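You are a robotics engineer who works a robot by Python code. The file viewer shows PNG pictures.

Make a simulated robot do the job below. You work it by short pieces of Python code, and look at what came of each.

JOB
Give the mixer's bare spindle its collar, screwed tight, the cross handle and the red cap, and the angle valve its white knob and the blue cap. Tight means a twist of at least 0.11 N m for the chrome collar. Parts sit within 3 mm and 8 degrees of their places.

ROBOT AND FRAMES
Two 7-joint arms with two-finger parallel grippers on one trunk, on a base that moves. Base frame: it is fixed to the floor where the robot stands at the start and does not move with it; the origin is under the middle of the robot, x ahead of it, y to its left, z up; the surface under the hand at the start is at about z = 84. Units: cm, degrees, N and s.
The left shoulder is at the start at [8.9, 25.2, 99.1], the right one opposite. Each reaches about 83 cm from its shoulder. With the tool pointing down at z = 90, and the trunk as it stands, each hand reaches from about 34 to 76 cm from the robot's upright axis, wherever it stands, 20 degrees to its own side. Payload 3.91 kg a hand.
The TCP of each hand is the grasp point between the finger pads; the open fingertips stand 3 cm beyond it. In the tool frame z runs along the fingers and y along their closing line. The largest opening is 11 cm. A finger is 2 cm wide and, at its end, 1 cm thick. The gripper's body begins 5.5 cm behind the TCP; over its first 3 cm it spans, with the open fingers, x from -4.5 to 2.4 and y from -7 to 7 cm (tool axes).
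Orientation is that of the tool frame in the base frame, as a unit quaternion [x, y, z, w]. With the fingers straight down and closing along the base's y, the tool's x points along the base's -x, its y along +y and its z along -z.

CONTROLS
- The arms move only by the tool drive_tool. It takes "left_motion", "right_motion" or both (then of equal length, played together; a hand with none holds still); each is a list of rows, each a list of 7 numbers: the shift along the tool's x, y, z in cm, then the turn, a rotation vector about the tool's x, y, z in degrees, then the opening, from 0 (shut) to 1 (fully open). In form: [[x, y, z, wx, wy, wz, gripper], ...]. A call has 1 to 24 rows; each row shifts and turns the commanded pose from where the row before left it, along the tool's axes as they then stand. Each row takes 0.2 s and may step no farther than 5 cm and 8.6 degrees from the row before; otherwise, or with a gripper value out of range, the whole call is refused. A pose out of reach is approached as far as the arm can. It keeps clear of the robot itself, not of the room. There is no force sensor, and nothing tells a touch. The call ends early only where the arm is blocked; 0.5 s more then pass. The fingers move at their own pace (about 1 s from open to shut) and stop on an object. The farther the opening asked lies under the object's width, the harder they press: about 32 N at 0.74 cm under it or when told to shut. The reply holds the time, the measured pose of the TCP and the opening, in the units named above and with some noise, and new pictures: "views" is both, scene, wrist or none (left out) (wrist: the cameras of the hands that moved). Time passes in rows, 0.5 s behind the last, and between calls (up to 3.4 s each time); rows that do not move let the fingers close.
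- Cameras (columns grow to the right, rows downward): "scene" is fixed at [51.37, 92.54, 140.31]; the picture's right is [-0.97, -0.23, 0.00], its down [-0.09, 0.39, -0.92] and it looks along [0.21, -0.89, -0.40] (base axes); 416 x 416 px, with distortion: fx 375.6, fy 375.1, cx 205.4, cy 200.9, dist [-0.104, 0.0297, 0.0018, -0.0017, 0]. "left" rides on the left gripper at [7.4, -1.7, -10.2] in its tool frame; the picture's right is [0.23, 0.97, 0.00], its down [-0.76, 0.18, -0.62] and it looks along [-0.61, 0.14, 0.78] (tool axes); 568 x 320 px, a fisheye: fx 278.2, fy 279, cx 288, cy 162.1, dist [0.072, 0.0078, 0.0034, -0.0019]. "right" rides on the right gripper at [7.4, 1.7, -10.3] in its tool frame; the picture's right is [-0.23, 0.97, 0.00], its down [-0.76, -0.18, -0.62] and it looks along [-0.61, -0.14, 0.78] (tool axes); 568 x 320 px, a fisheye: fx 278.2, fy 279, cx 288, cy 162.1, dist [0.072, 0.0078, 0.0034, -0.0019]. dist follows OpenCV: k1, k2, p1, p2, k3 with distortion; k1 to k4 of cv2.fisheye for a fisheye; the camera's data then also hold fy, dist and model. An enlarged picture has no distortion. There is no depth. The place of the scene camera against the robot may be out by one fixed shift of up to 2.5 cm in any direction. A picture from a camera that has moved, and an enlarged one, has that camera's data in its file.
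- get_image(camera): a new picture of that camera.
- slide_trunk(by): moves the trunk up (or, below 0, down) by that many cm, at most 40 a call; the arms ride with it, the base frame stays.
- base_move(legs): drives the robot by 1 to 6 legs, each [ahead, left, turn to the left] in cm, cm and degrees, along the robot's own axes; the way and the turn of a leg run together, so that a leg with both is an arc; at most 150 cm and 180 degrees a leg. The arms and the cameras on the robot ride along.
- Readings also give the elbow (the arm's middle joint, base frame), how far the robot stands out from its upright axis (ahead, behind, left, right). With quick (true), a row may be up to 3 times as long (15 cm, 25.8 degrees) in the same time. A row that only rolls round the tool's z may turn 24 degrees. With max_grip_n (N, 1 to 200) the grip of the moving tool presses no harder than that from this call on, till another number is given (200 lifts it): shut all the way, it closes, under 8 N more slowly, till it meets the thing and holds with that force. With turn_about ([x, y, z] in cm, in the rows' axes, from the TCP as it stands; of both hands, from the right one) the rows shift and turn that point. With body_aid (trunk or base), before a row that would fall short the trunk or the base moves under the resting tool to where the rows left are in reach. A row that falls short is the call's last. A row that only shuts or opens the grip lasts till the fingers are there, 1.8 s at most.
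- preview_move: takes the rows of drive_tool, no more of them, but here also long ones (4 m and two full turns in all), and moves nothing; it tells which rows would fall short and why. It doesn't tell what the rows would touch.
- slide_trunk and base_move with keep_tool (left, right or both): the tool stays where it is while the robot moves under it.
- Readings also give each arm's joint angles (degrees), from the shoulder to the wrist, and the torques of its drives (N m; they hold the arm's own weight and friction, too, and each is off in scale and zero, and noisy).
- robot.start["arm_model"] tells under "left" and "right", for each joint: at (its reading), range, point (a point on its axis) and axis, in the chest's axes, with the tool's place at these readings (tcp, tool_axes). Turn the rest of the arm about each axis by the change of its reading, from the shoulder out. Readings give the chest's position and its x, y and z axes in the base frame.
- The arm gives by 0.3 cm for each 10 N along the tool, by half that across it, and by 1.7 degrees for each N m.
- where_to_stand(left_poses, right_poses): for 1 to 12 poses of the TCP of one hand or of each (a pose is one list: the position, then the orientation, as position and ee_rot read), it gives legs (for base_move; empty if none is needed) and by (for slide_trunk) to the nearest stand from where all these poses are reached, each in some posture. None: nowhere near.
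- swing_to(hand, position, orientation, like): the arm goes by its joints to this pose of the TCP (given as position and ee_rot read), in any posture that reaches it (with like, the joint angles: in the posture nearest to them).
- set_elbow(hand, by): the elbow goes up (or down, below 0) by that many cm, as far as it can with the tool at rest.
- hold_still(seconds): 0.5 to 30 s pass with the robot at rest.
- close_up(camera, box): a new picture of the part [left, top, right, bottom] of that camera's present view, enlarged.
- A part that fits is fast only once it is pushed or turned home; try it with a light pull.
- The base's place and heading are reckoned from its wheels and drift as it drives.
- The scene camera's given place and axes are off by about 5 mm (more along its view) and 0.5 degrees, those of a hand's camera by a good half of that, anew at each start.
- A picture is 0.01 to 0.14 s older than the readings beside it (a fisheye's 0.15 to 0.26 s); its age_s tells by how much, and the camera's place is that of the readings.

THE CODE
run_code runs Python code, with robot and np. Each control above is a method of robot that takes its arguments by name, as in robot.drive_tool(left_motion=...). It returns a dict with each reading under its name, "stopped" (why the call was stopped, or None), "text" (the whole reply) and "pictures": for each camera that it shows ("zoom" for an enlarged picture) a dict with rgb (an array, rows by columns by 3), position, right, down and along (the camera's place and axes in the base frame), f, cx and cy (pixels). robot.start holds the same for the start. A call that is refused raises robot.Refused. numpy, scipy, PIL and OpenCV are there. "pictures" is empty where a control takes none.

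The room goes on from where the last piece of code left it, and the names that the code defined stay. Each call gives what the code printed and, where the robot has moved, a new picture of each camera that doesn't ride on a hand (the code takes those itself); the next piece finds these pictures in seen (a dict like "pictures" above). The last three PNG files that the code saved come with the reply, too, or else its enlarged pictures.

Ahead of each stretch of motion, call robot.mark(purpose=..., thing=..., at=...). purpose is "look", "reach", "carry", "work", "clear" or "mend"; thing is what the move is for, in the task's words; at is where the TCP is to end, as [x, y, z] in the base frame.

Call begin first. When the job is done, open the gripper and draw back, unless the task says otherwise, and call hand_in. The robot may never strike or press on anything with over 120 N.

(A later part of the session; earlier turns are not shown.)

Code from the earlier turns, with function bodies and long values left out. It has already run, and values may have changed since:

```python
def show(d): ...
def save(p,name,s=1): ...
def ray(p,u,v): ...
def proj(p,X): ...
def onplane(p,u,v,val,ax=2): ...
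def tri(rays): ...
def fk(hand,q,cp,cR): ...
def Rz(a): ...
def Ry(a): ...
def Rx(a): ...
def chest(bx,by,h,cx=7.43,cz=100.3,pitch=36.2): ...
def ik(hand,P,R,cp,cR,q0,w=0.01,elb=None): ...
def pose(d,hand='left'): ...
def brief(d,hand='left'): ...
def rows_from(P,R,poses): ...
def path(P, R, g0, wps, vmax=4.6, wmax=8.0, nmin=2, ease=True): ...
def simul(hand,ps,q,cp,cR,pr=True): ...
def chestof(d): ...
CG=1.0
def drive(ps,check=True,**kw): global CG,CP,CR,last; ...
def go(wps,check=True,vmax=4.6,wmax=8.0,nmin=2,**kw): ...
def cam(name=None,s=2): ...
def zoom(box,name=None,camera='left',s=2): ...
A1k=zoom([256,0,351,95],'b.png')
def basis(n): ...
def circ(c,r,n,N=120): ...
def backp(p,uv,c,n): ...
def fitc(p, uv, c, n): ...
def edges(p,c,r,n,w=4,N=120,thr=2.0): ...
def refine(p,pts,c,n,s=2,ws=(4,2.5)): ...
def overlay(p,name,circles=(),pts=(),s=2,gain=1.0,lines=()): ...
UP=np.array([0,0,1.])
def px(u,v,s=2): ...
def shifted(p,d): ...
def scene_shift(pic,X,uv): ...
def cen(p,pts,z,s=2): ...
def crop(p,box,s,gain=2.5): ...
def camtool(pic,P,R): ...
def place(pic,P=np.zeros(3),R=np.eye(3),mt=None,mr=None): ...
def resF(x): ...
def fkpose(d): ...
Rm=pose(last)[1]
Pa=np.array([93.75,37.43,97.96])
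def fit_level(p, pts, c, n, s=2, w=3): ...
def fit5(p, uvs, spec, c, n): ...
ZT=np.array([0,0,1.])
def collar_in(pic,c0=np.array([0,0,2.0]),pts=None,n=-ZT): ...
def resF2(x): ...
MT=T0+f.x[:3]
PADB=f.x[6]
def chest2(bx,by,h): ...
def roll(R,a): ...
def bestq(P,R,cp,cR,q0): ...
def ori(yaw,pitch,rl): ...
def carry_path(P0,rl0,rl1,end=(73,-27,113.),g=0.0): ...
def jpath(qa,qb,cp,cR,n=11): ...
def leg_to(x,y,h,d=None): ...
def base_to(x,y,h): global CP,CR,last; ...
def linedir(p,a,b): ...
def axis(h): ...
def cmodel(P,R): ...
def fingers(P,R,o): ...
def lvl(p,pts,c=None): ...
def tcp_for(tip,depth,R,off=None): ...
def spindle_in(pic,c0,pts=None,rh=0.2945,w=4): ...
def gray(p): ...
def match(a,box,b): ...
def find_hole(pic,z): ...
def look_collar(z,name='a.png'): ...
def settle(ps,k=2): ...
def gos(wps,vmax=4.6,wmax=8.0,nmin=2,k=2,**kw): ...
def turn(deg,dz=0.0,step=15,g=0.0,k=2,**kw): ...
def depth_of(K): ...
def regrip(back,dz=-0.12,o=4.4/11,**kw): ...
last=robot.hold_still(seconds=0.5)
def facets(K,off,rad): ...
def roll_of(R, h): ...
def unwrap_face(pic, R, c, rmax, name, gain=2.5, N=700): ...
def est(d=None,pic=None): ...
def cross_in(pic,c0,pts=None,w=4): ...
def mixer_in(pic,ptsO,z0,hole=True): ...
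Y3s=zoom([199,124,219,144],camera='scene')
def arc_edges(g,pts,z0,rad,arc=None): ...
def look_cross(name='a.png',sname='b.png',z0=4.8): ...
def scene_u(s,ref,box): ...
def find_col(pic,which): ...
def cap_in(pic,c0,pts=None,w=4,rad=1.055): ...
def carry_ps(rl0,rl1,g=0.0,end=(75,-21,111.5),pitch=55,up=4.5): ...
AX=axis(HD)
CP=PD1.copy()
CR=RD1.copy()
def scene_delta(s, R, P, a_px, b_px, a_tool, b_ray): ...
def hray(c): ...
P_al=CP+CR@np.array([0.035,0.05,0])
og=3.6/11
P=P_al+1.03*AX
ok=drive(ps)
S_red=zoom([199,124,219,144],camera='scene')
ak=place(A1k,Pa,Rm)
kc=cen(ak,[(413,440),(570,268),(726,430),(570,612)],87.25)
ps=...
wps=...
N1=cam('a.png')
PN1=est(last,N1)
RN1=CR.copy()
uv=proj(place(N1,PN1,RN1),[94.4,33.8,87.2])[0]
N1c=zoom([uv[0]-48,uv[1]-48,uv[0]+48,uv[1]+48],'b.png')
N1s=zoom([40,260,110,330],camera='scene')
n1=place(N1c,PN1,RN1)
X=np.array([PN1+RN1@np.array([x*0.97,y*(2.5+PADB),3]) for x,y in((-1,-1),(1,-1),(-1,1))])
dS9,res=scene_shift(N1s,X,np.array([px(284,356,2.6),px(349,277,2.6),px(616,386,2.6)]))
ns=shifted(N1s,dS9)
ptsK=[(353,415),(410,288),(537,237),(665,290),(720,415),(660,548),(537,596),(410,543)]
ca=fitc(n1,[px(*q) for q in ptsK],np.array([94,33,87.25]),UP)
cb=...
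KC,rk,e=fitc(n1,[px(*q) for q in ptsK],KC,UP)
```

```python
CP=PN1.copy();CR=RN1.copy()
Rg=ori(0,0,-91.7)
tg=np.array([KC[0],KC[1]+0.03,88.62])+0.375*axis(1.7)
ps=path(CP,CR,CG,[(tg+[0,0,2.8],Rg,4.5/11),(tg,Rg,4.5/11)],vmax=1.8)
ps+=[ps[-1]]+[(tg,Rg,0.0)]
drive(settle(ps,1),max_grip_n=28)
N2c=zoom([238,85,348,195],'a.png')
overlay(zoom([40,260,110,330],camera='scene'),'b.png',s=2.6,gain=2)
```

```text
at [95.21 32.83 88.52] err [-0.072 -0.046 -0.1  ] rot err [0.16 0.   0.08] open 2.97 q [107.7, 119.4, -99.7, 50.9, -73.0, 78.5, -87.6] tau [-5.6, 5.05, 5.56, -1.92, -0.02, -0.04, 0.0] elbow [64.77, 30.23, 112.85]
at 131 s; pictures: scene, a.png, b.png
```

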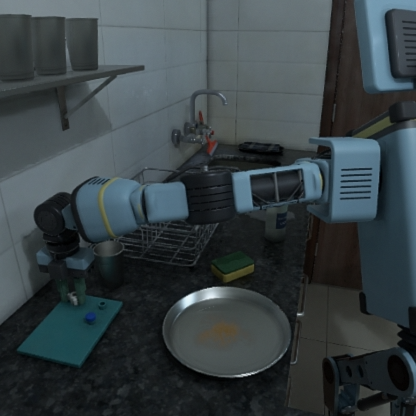

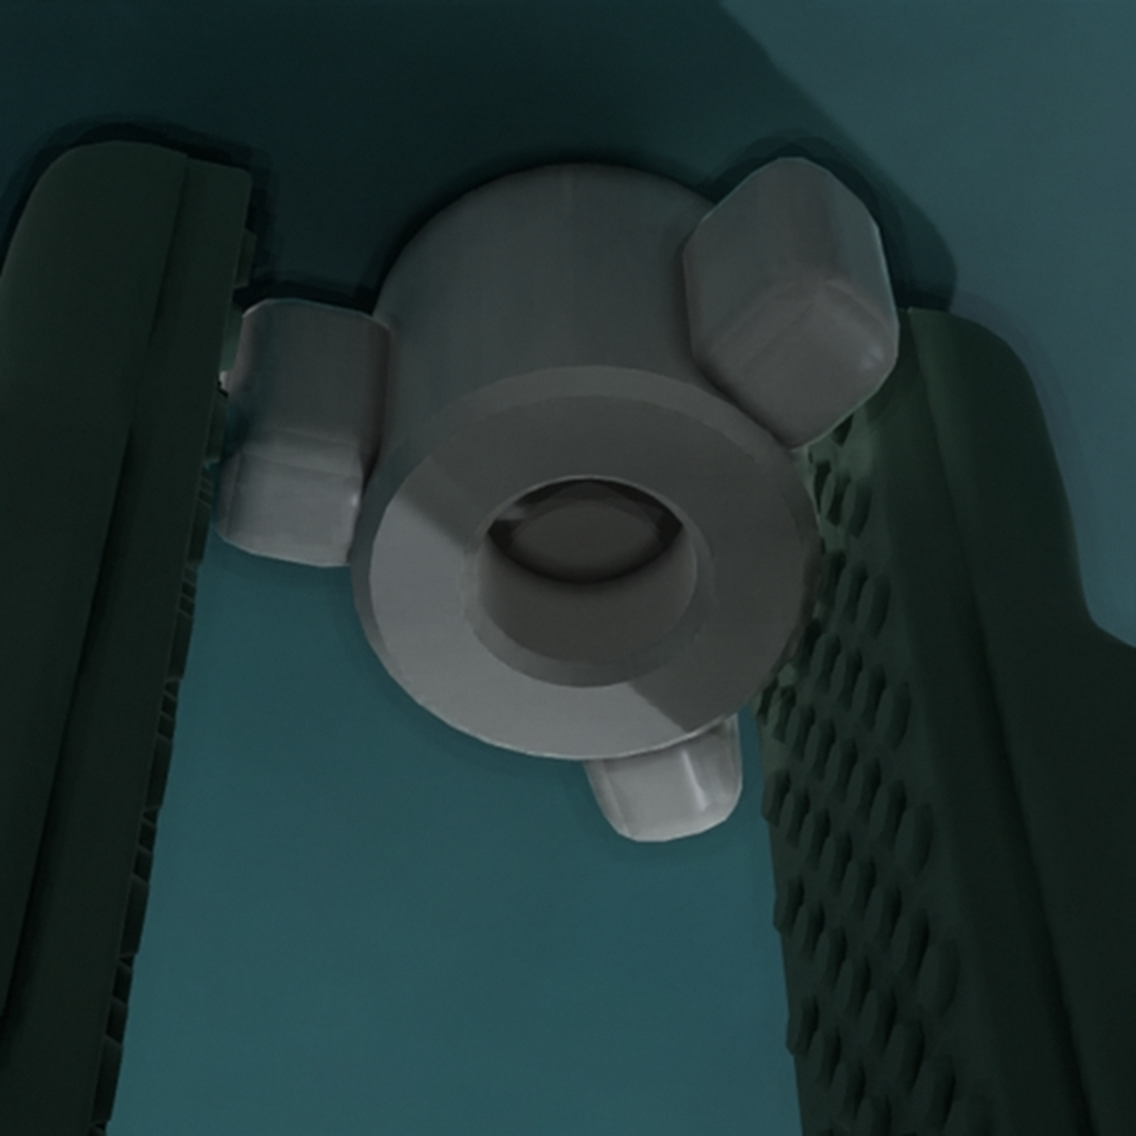

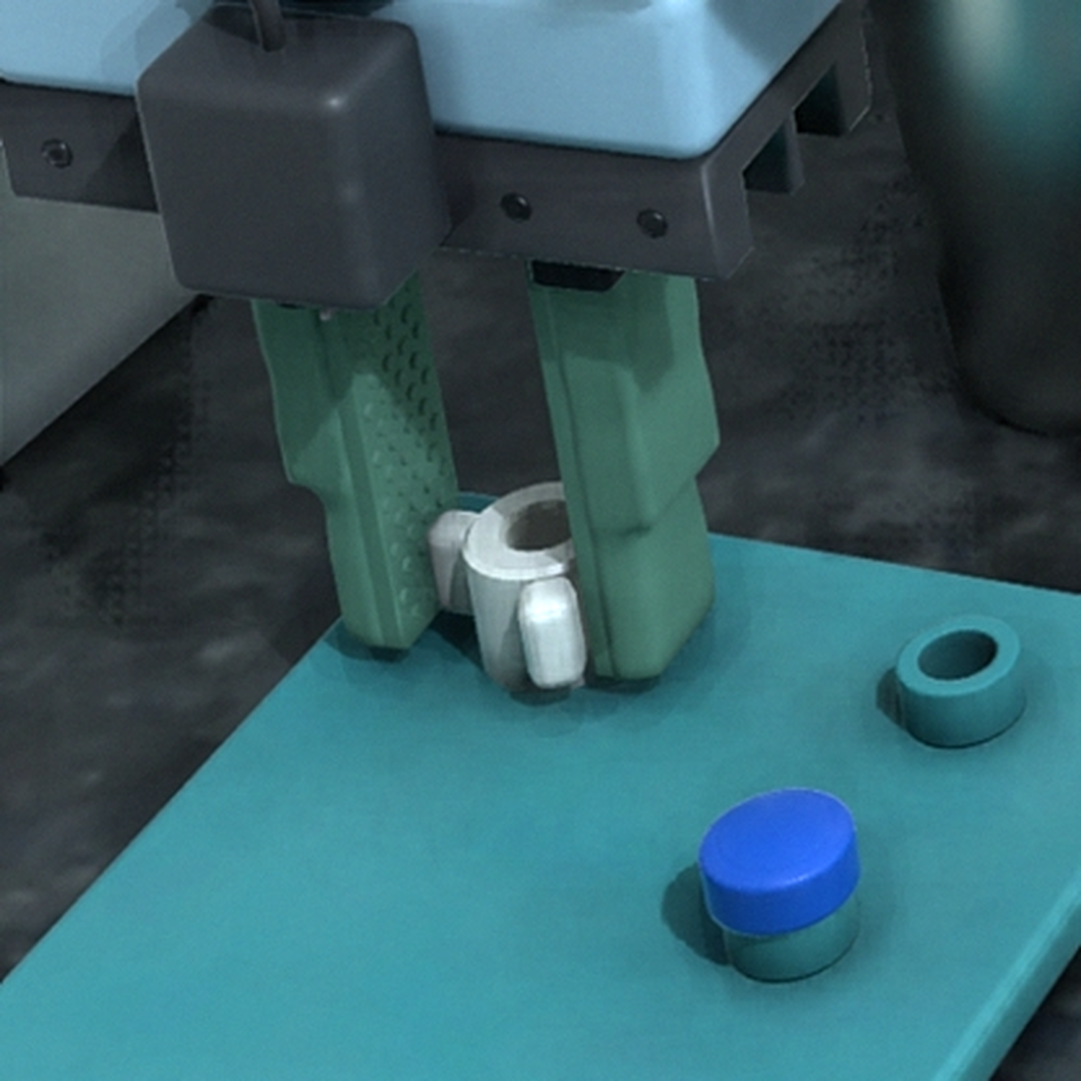

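```python
ptsKn=[(370,578),(440,447),(588,394),(735,448),(806,575),(735,712),(588,755),(440,708)]
def knob_in(pic,pts):
    g=place(pic);c,r_,e=fitc(g,[px(*q) for q in pts],np.array([0,0.37,1.3]),-ZT)
    u=edges(g,c,r_,-ZT,2,thr=1.0);c,r_,e=fitc(g,u,c,-ZT)
    return fit5(g,[u],[(0,1.05)],c,-ZT),c,r_,len(u)
print(knob_in(N2c,ptsKn))
ps=carry_ps(-91.7,-165,up=6.5)
o=simul('left',ps,np.array(last['left_joint angles']),*chestof(last),pr=False);print(o[-1][0].round(),o[-1][2][3].round(),[p[0].round() for p in ps[:7]])
robot.mark(purpose='carry',thing='white knob',at=[70,-85,111.5])
ok=drive(ps)
if ok and last['left_elbow'][2]>122 and last['left_opening']>2.8:
    base_to(10.2,-58,-71.5)
    V1=cam('a.png');PV1=est(last,V1);RV1=pose(last)[1]
    V1k=zoom([238,85,348,195],'c.png');print(knob_in(V1k,ptsKn))
    uv=proj(place(V1,PV1,RV1),[91,-89.5,97.7])[0];print(uv)
    V1m=zoom([uv[0]-35,max(uv[1]-40,0),uv[0]+35,max(uv[1]-40,0)+70],'b.png')
```

```text
((array([0.075, 0.368, 1.19 ]), array([ 0.008, -0.013, -1.   ]), 0.0018617677313578218), array([0.004, 0.389, 1.3  ]), np.float64(1.063782443597001), 86)
[  25.  135.    5.  127. -110.   76.   96.] [ 64.  11. 134.] [array([95., 33., 91.]), array([95., 33., 96.]), array([93., 32., 99.]), array([ 90.,  30., 102.]), array([ 88.,  27., 104.]), array([ 87.,  23., 106.]), array([ 86.,  19., 107.])]
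at [ 74.99 -21.08 111.44] err [-0.01 -0.08 -0.06] rot err [ 0.03  0.09 -0.03] open 2.97 q [22.7, 125.6, 12.5, 126.9, -113.1, 85.3, 92.9] tau [9.5, 10.79, 6.6, -4.07, -1.04, 0.17, -0.06] elbow [67.21, 11.34, 130.0]
None [10.49, -57.8, -71.6] [ 70.66 -85.47 111.36] [22.9, 125.5, 12.3, 127.1, -113.2, 85.3, 92.8] 2.97
((array([0.064, 0.373, 1.216]), array([ 0.012, -0.008, -1.   ]), 0.0026485816674004514), array([0.01 , 0.387, 1.3  ]), np.float64(1.0613616324213055), 98)
[282.38   26.933]
at 139 s; pictures: scene, a.png, c.png, b.png
```

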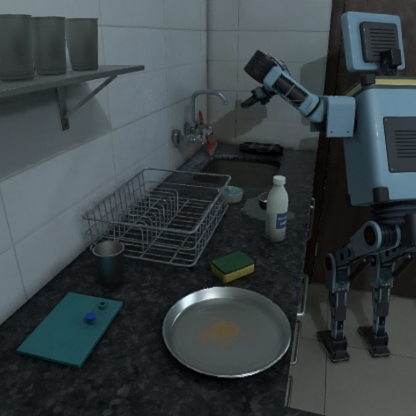

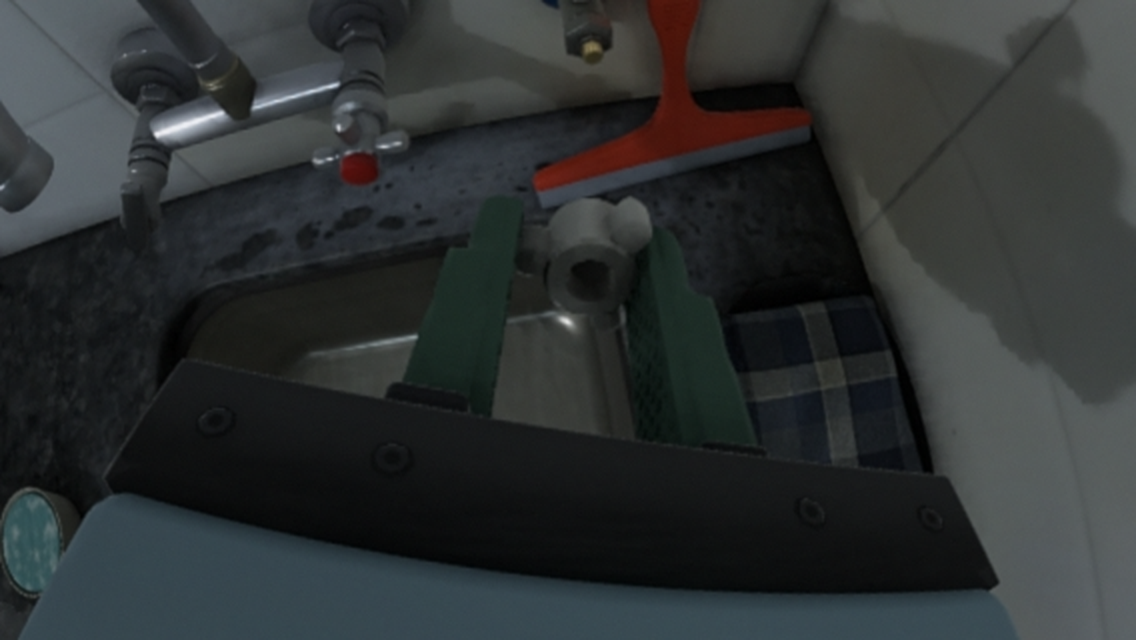

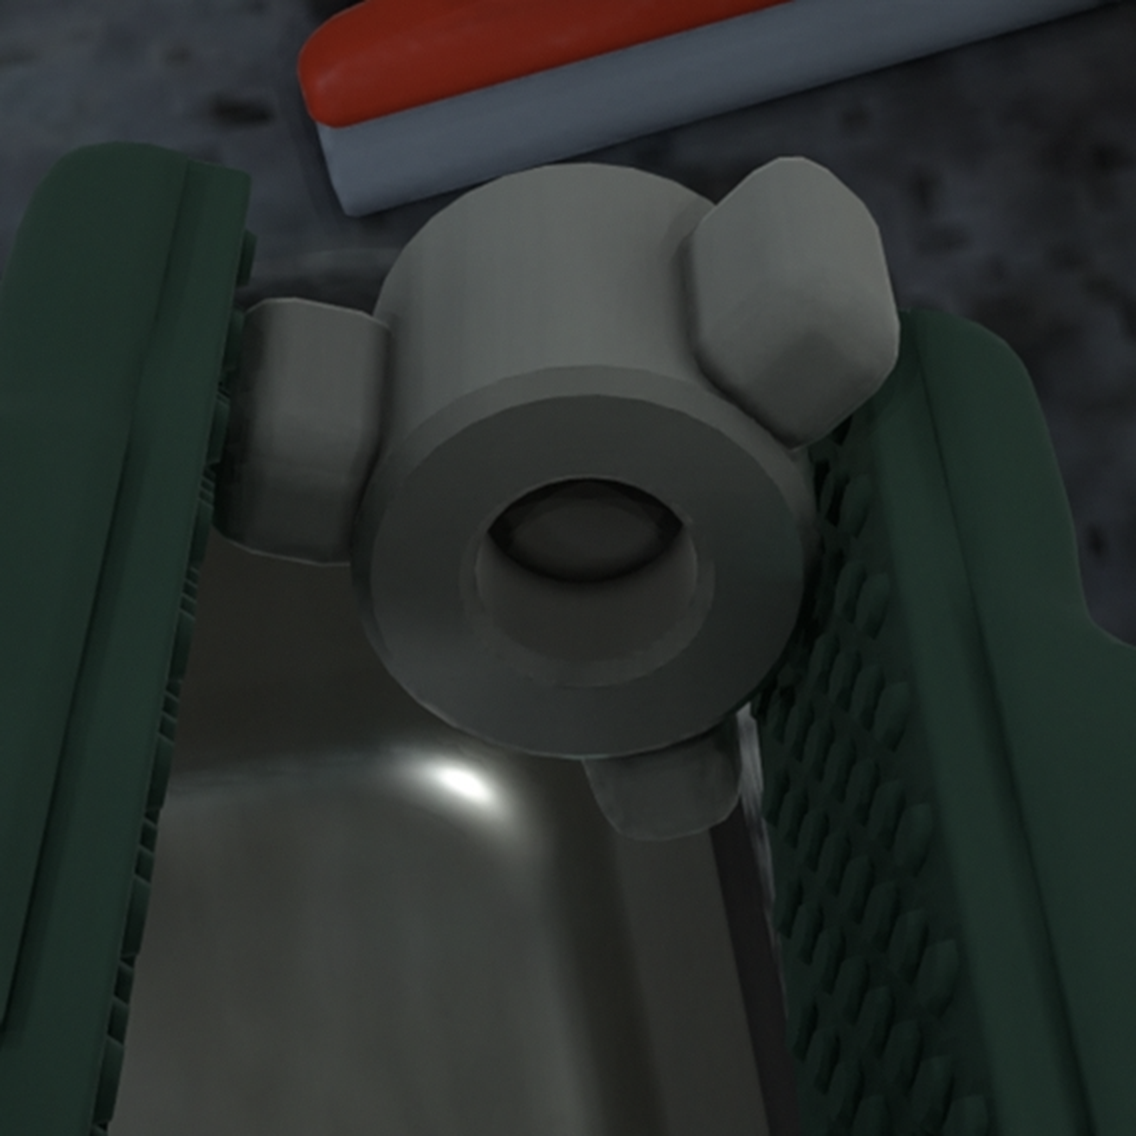

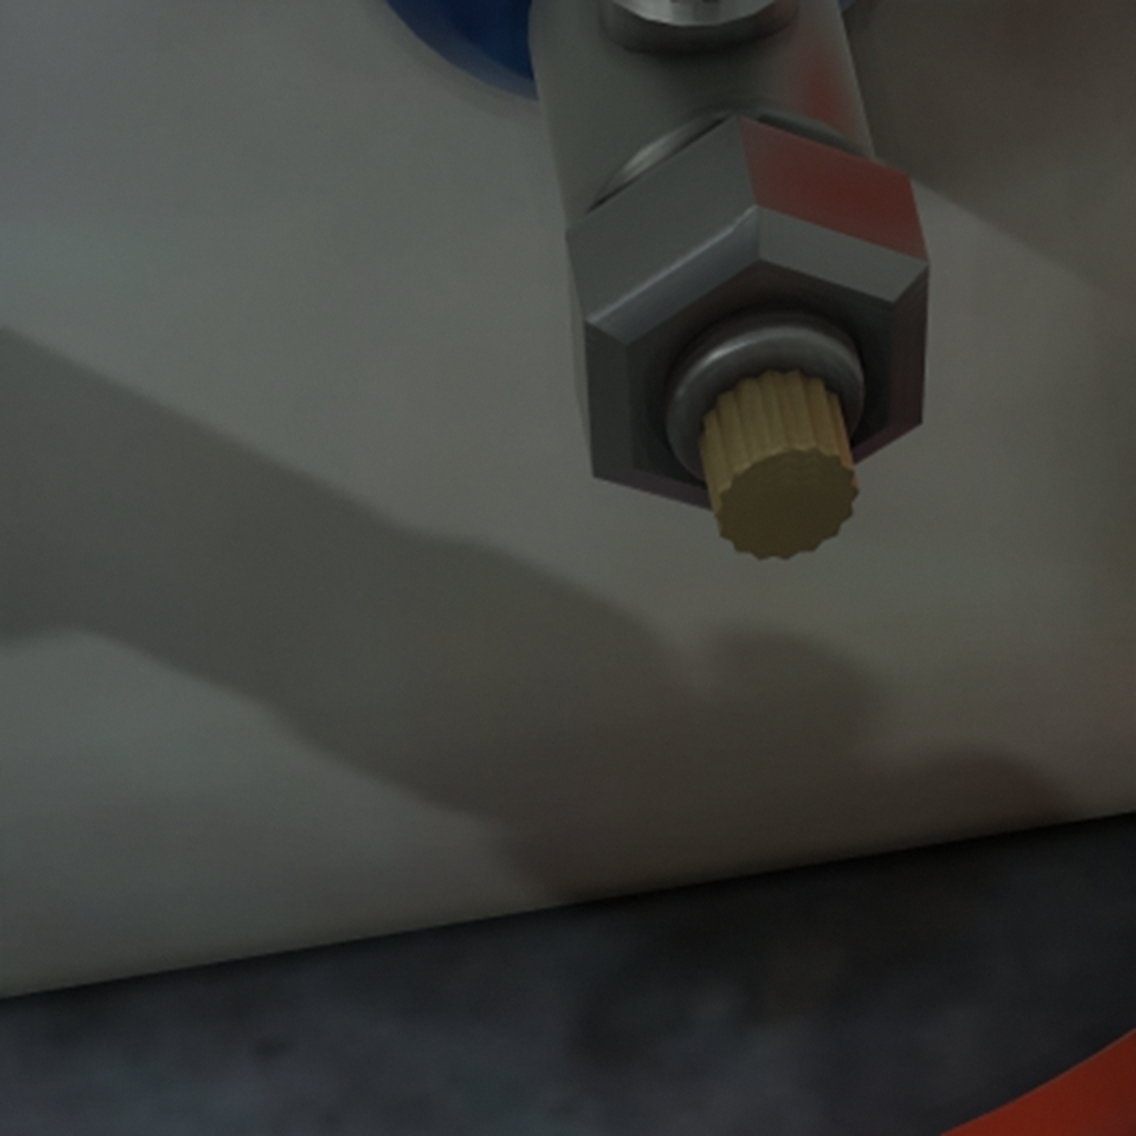

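```python
v1=place(V1m,PV1,RV1);v1f=place(V1,PV1,RV1)
VT=onplane(v1,*px(788,504),97.66);print(VT)
a1_=linedir(v1,px(0,997),px(1136,810));a2_=linedir(v1f,px(0,258),px(785,84));print(a1_,a2_)
HD=float(np.clip((a1_+a2_)/2-90,-5.5,-2.5));AX=axis(HD)
CP=PV1.copy();CR=RV1.copy()
R4=ori(HD,90,-180);KB=np.array([0.04,0.375,3.37])
tgt=VT-3.2*AX-R4@KB
wps=[(np.array([76,-88,102.]),ori(-8,80,-175),0),(tgt,R4,0)]
ps=settle(path(CP,CR,CG,wps,vmax=3.5))
o=simul('left',ps,np.array(last['left_joint angles']),*chestof(last))
robot.mark(purpose='carry',thing='white knob to the angle valve',at=[float(x) for x in tgt])
if drive(ps):
    V2=cam('c.png');PV2=est(last,V2);RV2=pose(last)[1]
    V2c=zoom([243,55,343,155],'a.png')
    V2s=zoom([201,122,221,142],camera='scene');overlay(V2s,'b.png',s=2.6,gain=2)
```

```text
[ 90.239 -91.123  97.66 ]
85.7248113948103 85.6812477023715
[ 71. -86. 110.] [  20.  126.   11.  129. -119.   86.   99.] 0.0 elbow [ 64. -54. 130.]
[ 72. -86. 107.] [  12.  126.   11.  129. -129.   88.  109.] 0.0 elbow [ 64. -57. 129.]
[ 74. -87. 105.] [   4.  127.   10.  128. -138.   91.  119.] 0.0 elbow [ 65. -59. 128.]
[ 75. -88. 103.] [  -5.  129.   11.  125. -145.   95.  127.] 0.0 elbow [ 65. -62. 126.]
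[ 77. -88. 101.] [ -13.  130.   11.  119. -149.   97.  133.] 0.0 elbow [ 65. -65. 125.]
[ 80. -89.  99.] [ -19.  131.   12.  113. -152.   96.  137.] 0.0 elbow [ 66. -66. 123.]
[ 82. -90.  98.] [ -24.  132.   13.  106. -154.   95.  140.] 0.0 elbow [ 66. -68. 122.]
[ 84. -90.  98.] [ -27.  132.   13.  102. -155.   94.  141.] 0.0 elbow [ 66. -69. 121.]
[ 84. -90.  98.] [ -27.  132.   13.  102. -155.   94.  141.] 0.0 elbow [ 66. -69. 121.]
[ 84. -90.  98.] [ -27.  132.   13.  102. -155.   94.  141.] 0.0 elbow [ 66. -69. 121.]
at [ 83.74 -90.2   97.38] err [ 0.024  0.057 -0.24 ] rot err [-0.   -0.08  0.08] open 2.97 q [-27.1, 132.0, 13.4, 102.0, -155.4, 94.0, 141.1] tau [16.14, 5.96, 4.56, -2.82, -0.79, 0.69, -0.07] elbow [65.77, -68.72, 120.95]
at 141 s; pictures: scene, c.png, a.png, b.png
```

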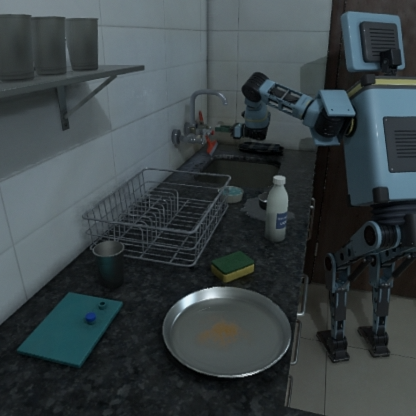

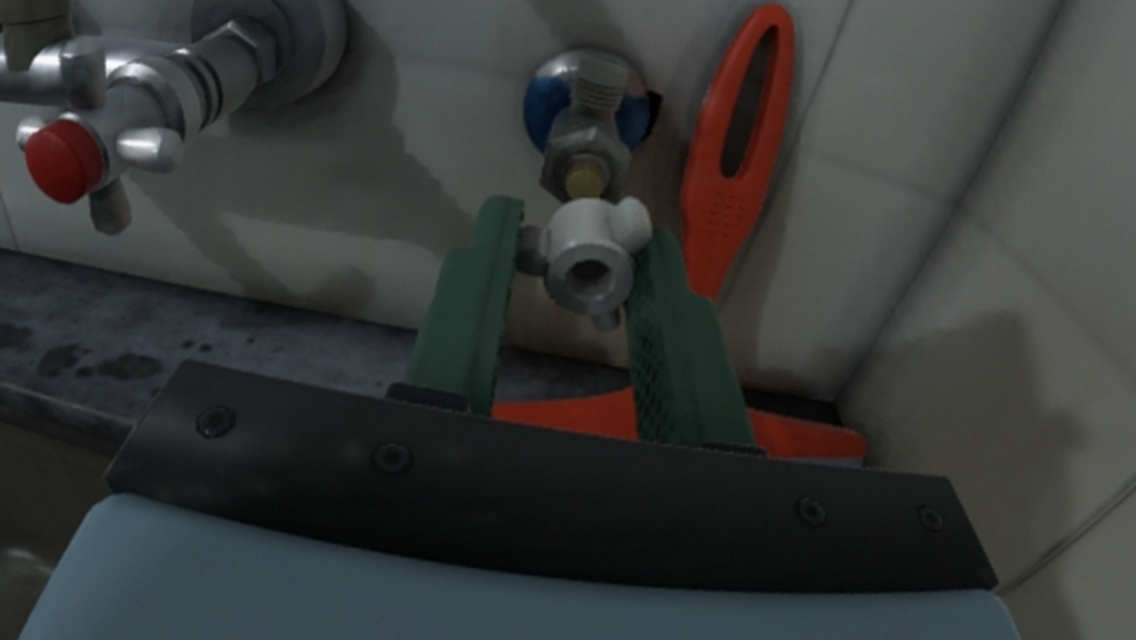

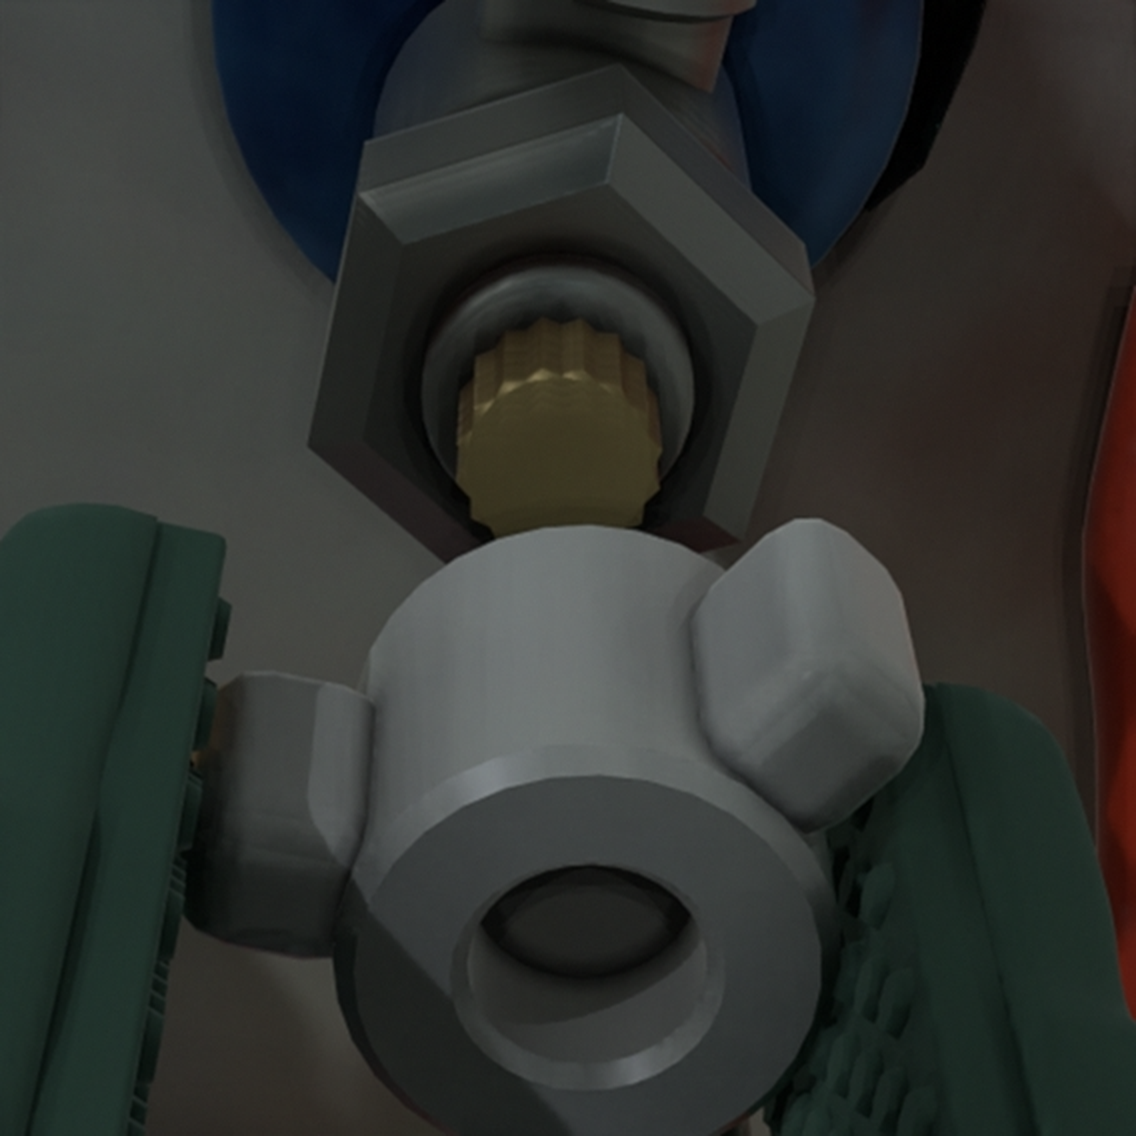

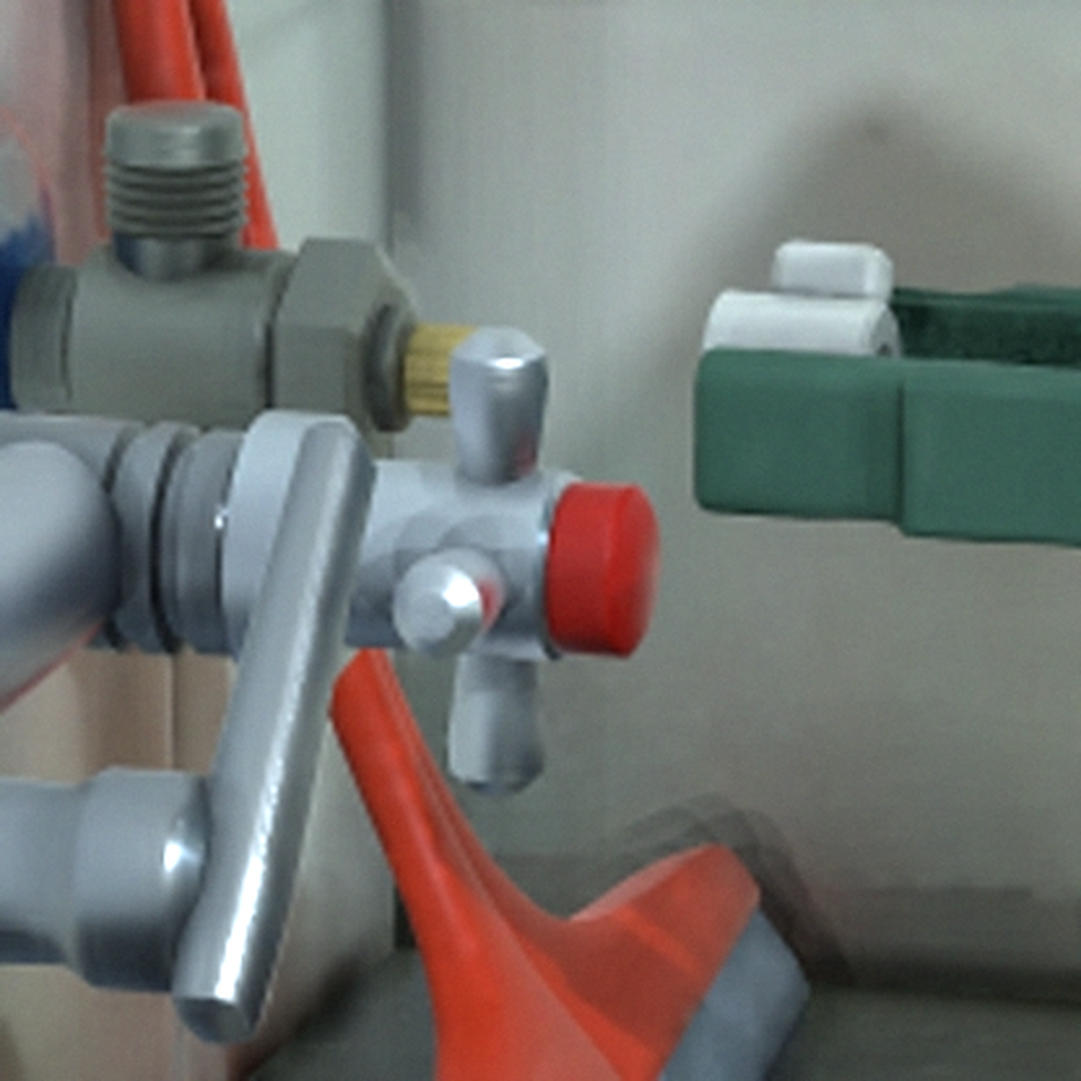

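```python
g=place(V2c)
tipfit=fitc(g,[px(*q) for q in[(541,369),(580,371),(616,388),(645,418),(662,452),(659,489),(642,524),(505,383),(476,409),(458,446),(457,483),(471,517)]],np.array([0,0.3,6.6]),-ZT);print(tipfit)
hexf=fitc(g,[px(*q) for q in[(360,194),(622,114),(815,299),(740,541),(308,445)]],np.array([0,0.3,8.0]),-ZT);print(hexf)
kend=fitc(g,[px(*q) for q in[(372,650),(400,603),(470,549),(540,527),(600,526),(680,543),(725,568)]],np.array([0,0.3,3.37]),-ZT);print('knob end',kend)
ktop=knob_in(zoom([238,85,348,195]),ptsKn);print(ktop)
KT=np.array([0.05,0.375,1.22]);KB=np.array([0.04,0.38,3.37])
dSv,res=scene_shift(V2s,np.array([CP+CR@KB]),np.array([px(720,377,2.6)]))
X,e=tri([ray(shifted(Y3s,dSv),*px(549,296,2.6)),(CP+CR@MT,CR@hray(tipfit[0])[1])]);tipT=CR.T@(X-CP);print(tipT,e)
print(fitc(g,[px(*q) for q in[(541,369),(580,371),(616,388),(645,418),(662,452),(659,489),(642,524),(505,383),(476,409),(458,446),(457,483),(471,517)]],tipT,-ZT))
for nm,pts in(('root',[(543,318),(581,319),(509,332),(616,333),(477,355),(644,360)]),('hex face',[(403,245),(609,182),(757,324),(363,441),(703,516)]),('hex edge',[(360,194),(622,114),(815,299),(740,541),(308,445)])):
    print(nm,fit_level(g,pts,tipT,-ZT,w=0))
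overlay(shifted(V2s,dSv),'a.png',circles=[(CP+CR@KB,1.15,CR[:,2]),(CP+CR@KT,1.05,CR[:,2]),(X,0.6,CR[:,2])],lines=fingers(CP,CR,2.97),s=2.6,gain=2)
overlay(shifted(Y3s,dSv),'b.png',circles=[(X,0.6,CR[:,2]),(X+CR[:,2]*0.9,0.6,CR[:,2])],s=2.6,gain=2)
```

```text
(array([0.049, 0.289, 6.6  ]), np.float64(0.6094178397311788), 0.0039133237842509105)
(array([0.043, 0.295, 8.   ]), np.float64(1.6526190680043267), 0.0019487616260704943)
knob end (array([0.12 , 0.352, 3.37 ]), np.float64(1.137247091521181), 0.004195435867890618)
((array([0.07 , 0.371, 1.212]), array([ 0.011, -0.01 , -1.   ]), 0.0024278620961529773), array([0.012, 0.388, 1.3  ]), np.float64(1.0626841736139332), 102)
[-0.087  0.309  6.792] [0.04686887910856014, 0.04686887910855345]
(array([-0.036,  0.311,  6.792]), np.float64(0.6164589723788669), 0.003945762187044899)
root (array([-0.802,  0.654]), 0.01165460440596744)
hex face (array([-1.355,  1.311]), 0.013874092338567401)
hex edge (array([-1.508,  1.682]), 0.01511166071032477)
at 141 s; pictures: a.png, b.png
```

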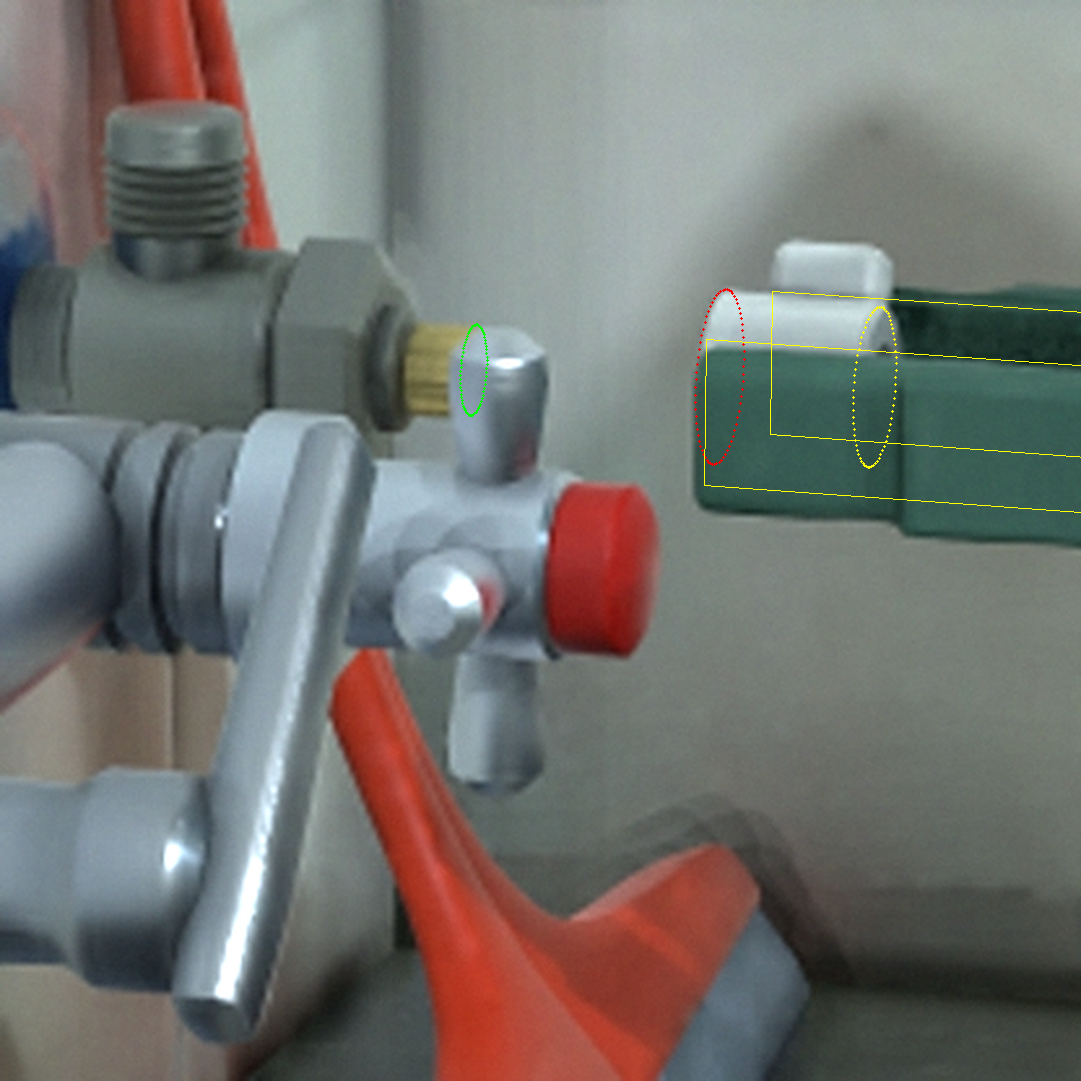

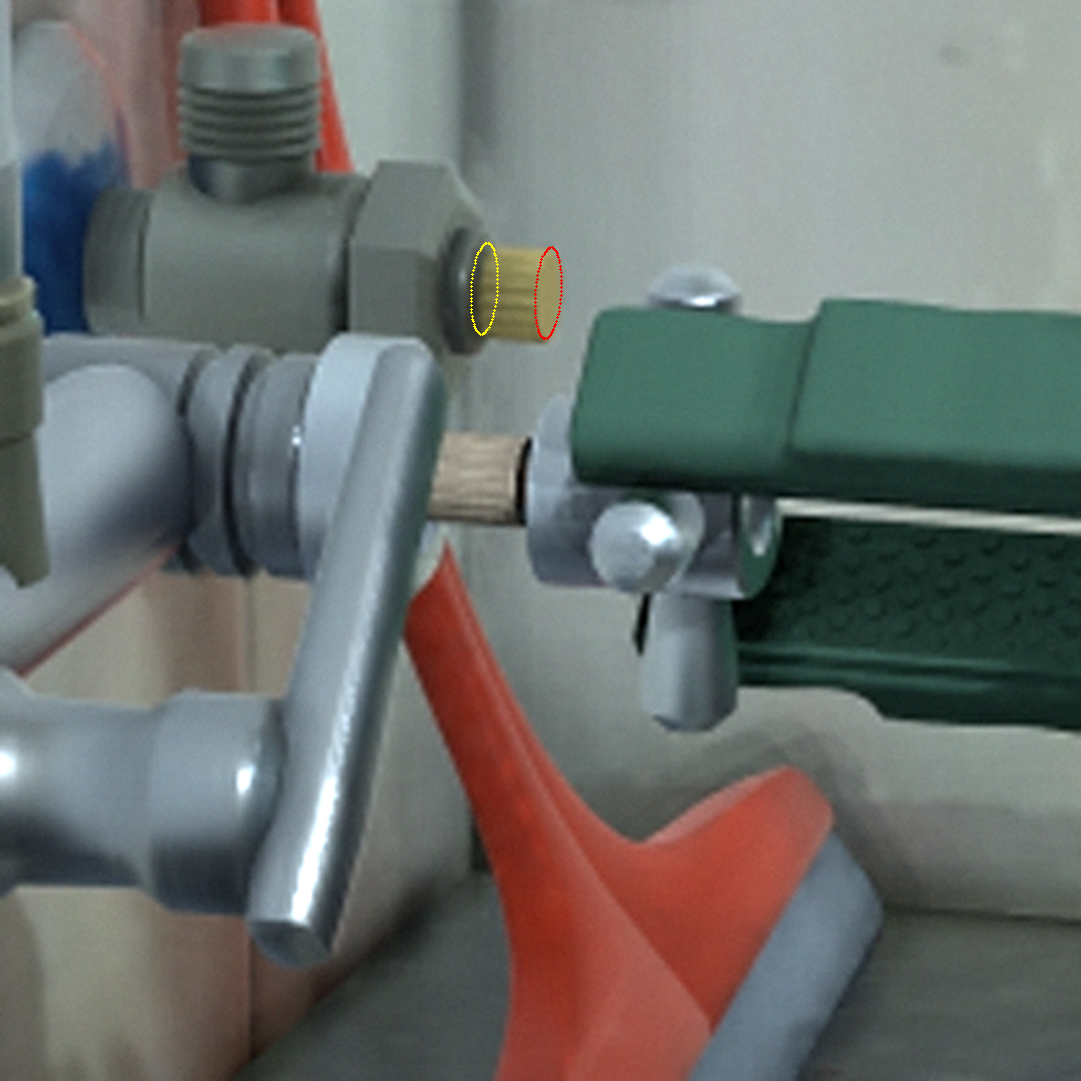

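```python
P=CP+CR@np.array([-0.11,-0.065,0])
gos([(P+1.3*AX,CR,0),(P+3.0*AX,CR,0)],vmax=1.0)
V3c=zoom([243,55,343,155],'a.png')
V3s=zoom([201,122,221,142],camera='scene');overlay(V3s,'b.png',s=2.6,gain=2)
print(match(V2s,[268,85,400,215],V3s)[0]*2.6)
```

```text
at [ 86.66 -90.41  97.52] err [-0.052  0.007  0.01 ] rot err [ 0.08 -0.08 -0.16] open 2.97 q [-27.9, 131.0, 12.8, 96.7, -156.7, 89.1, 140.0] tau [16.57, 6.7, 4.64, -3.07, -0.69, 0.76, -0.03] elbow [66.08, -67.81, 120.3]
[-217.75   -1.95]
at 143 s; pictures: scene, a.png, b.png
```

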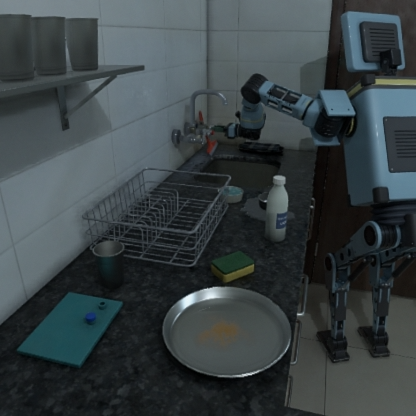

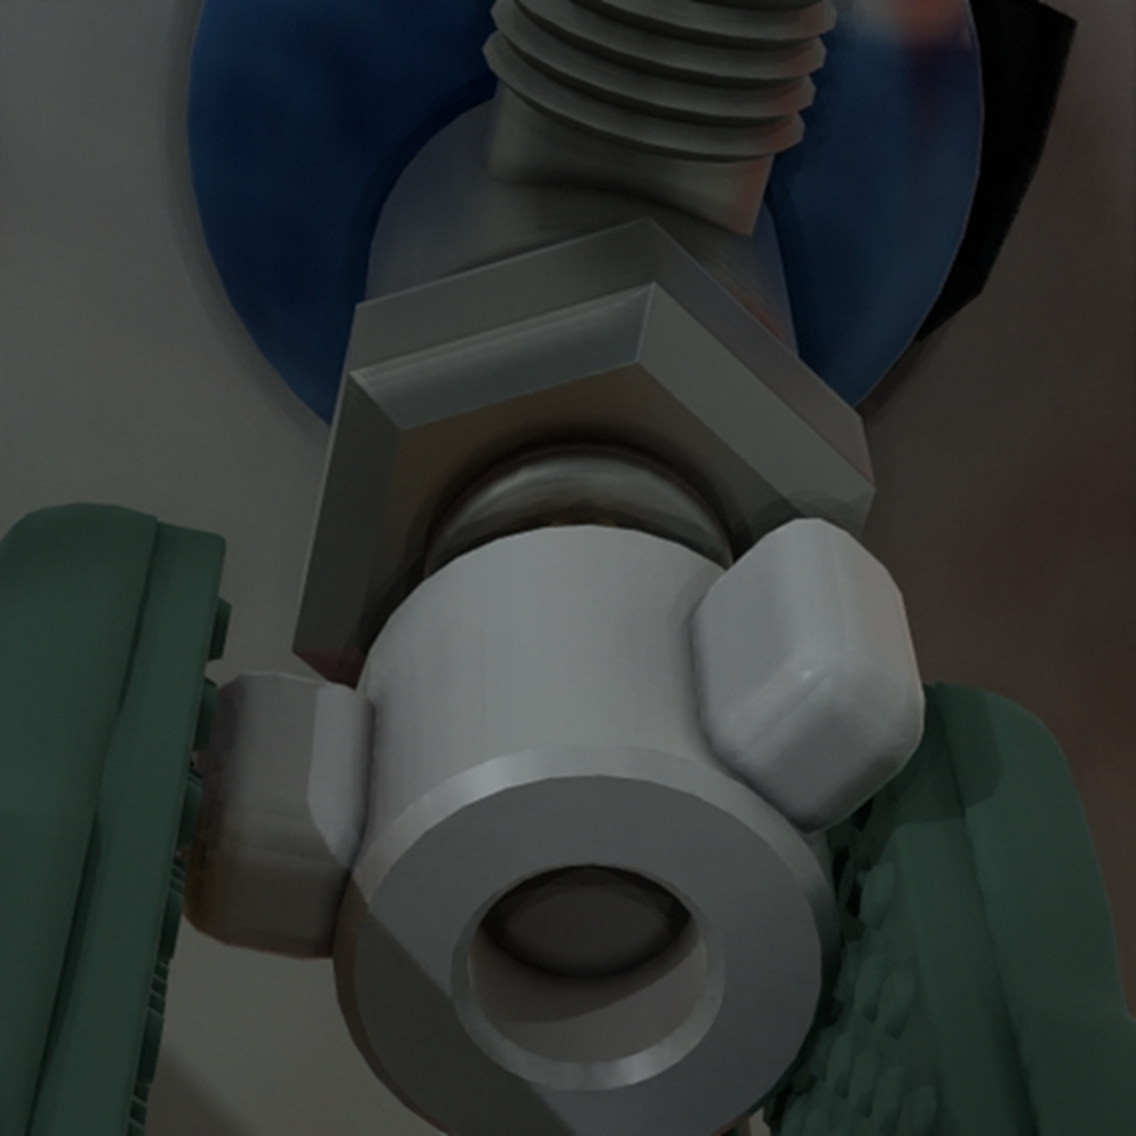

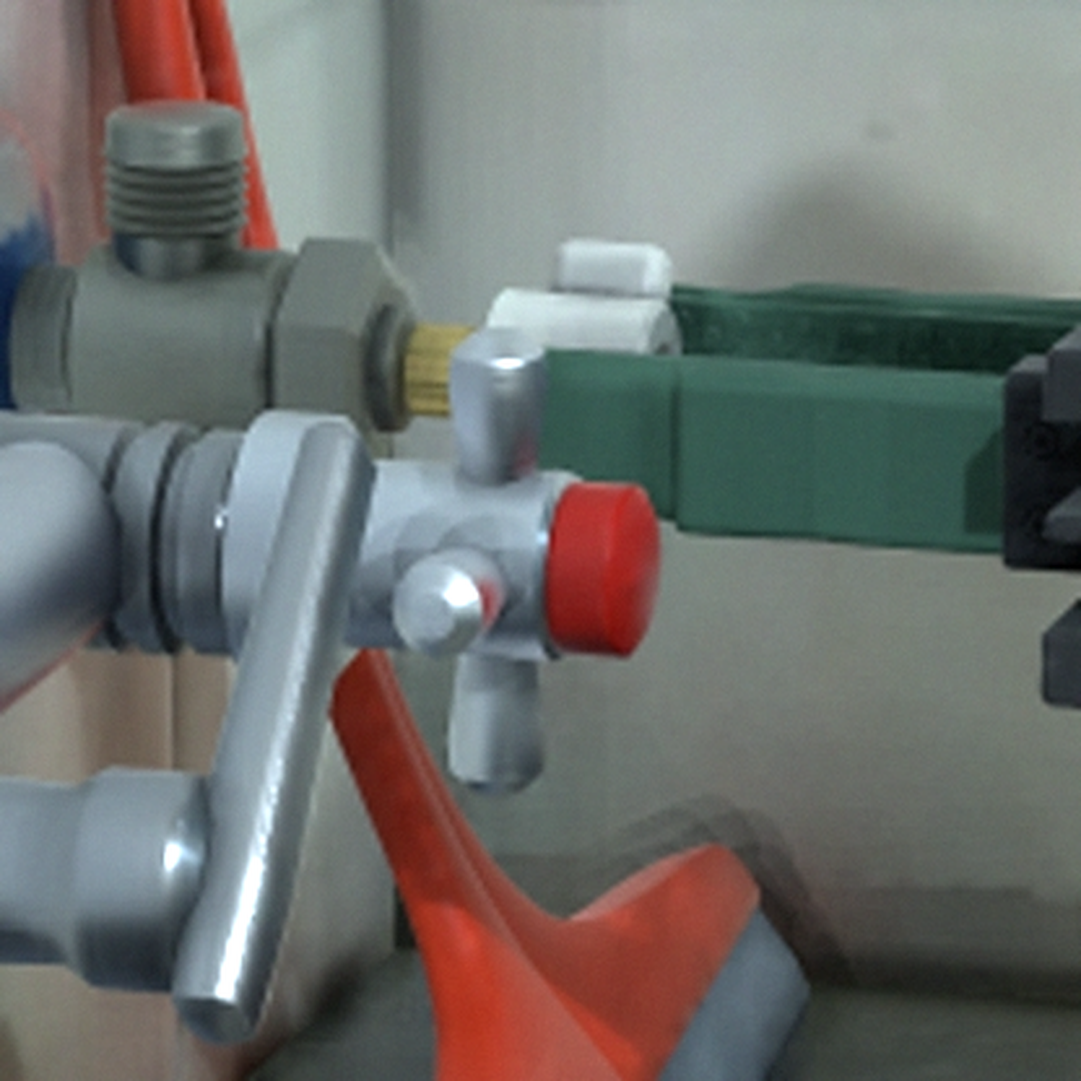

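```python
g=place(V3c)
for z in(5.1,5.25,5.4): print(fitc(g,[px(*q) for q in[(349,372),(655,282),(875,490),(293,650)]],np.array([0,0.3,z]),-ZT))
print(fitc(g,[px(*q) for q in[(372,650),(400,603),(470,549),(540,527),(600,526),(680,543),(725,568)]],np.array([0,0.3,3.47]),-ZT))
```

```text
(array([0.159, 0.358, 5.1  ]), np.float64(1.6629781785724587), 0.0006519135972594681)
(array([0.087, 0.378, 5.25 ]), np.float64(1.679474115717636), 0.0006583752219360139)
(array([0.015, 0.398, 5.4  ]), np.float64(1.695970052875301), 0.000664836699049598)
(array([0.066, 0.367, 3.47 ]), np.float64(1.145728669576068), 0.004221227354812784)
at 143 s; pictures: none, as the robot has not moved
```

```python
P_al=CP+CR@np.array([0.045,0.005,0])
robot.mark(purpose='work',thing='push the white knob onto the angle valve',at=[float(x) for x in P_al+1.2*AX])
gos([(P_al+0.1*AX,CR,0),(P_al+1.68*AX,CR,0)],vmax=0.25)
V4c=zoom([243,55,343,155],'a.png')
V4s=zoom([201,122,221,142],camera='scene');overlay(V4s,'b.png',s=2.6,gain=2)
print(match(V3s,[212,88,300,128],V4s)[0]*2.6/73)
```

```text
at [ 87.88 -90.46  97.52] err [-0.507  0.088 -0.035] rot err [ 0.08  0.08 -0.16] open 2.97 q [-28.3, 130.6, 12.6, 94.4, -157.1, 86.7, 139.5] tau [17.7, 5.63, 3.58, -7.3, -1.03, 0.8, 0.0] elbow [66.39, -67.95, 119.95]
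[-1.122 -0.107]
at 145 s; pictures: scene, a.png, b.png
```

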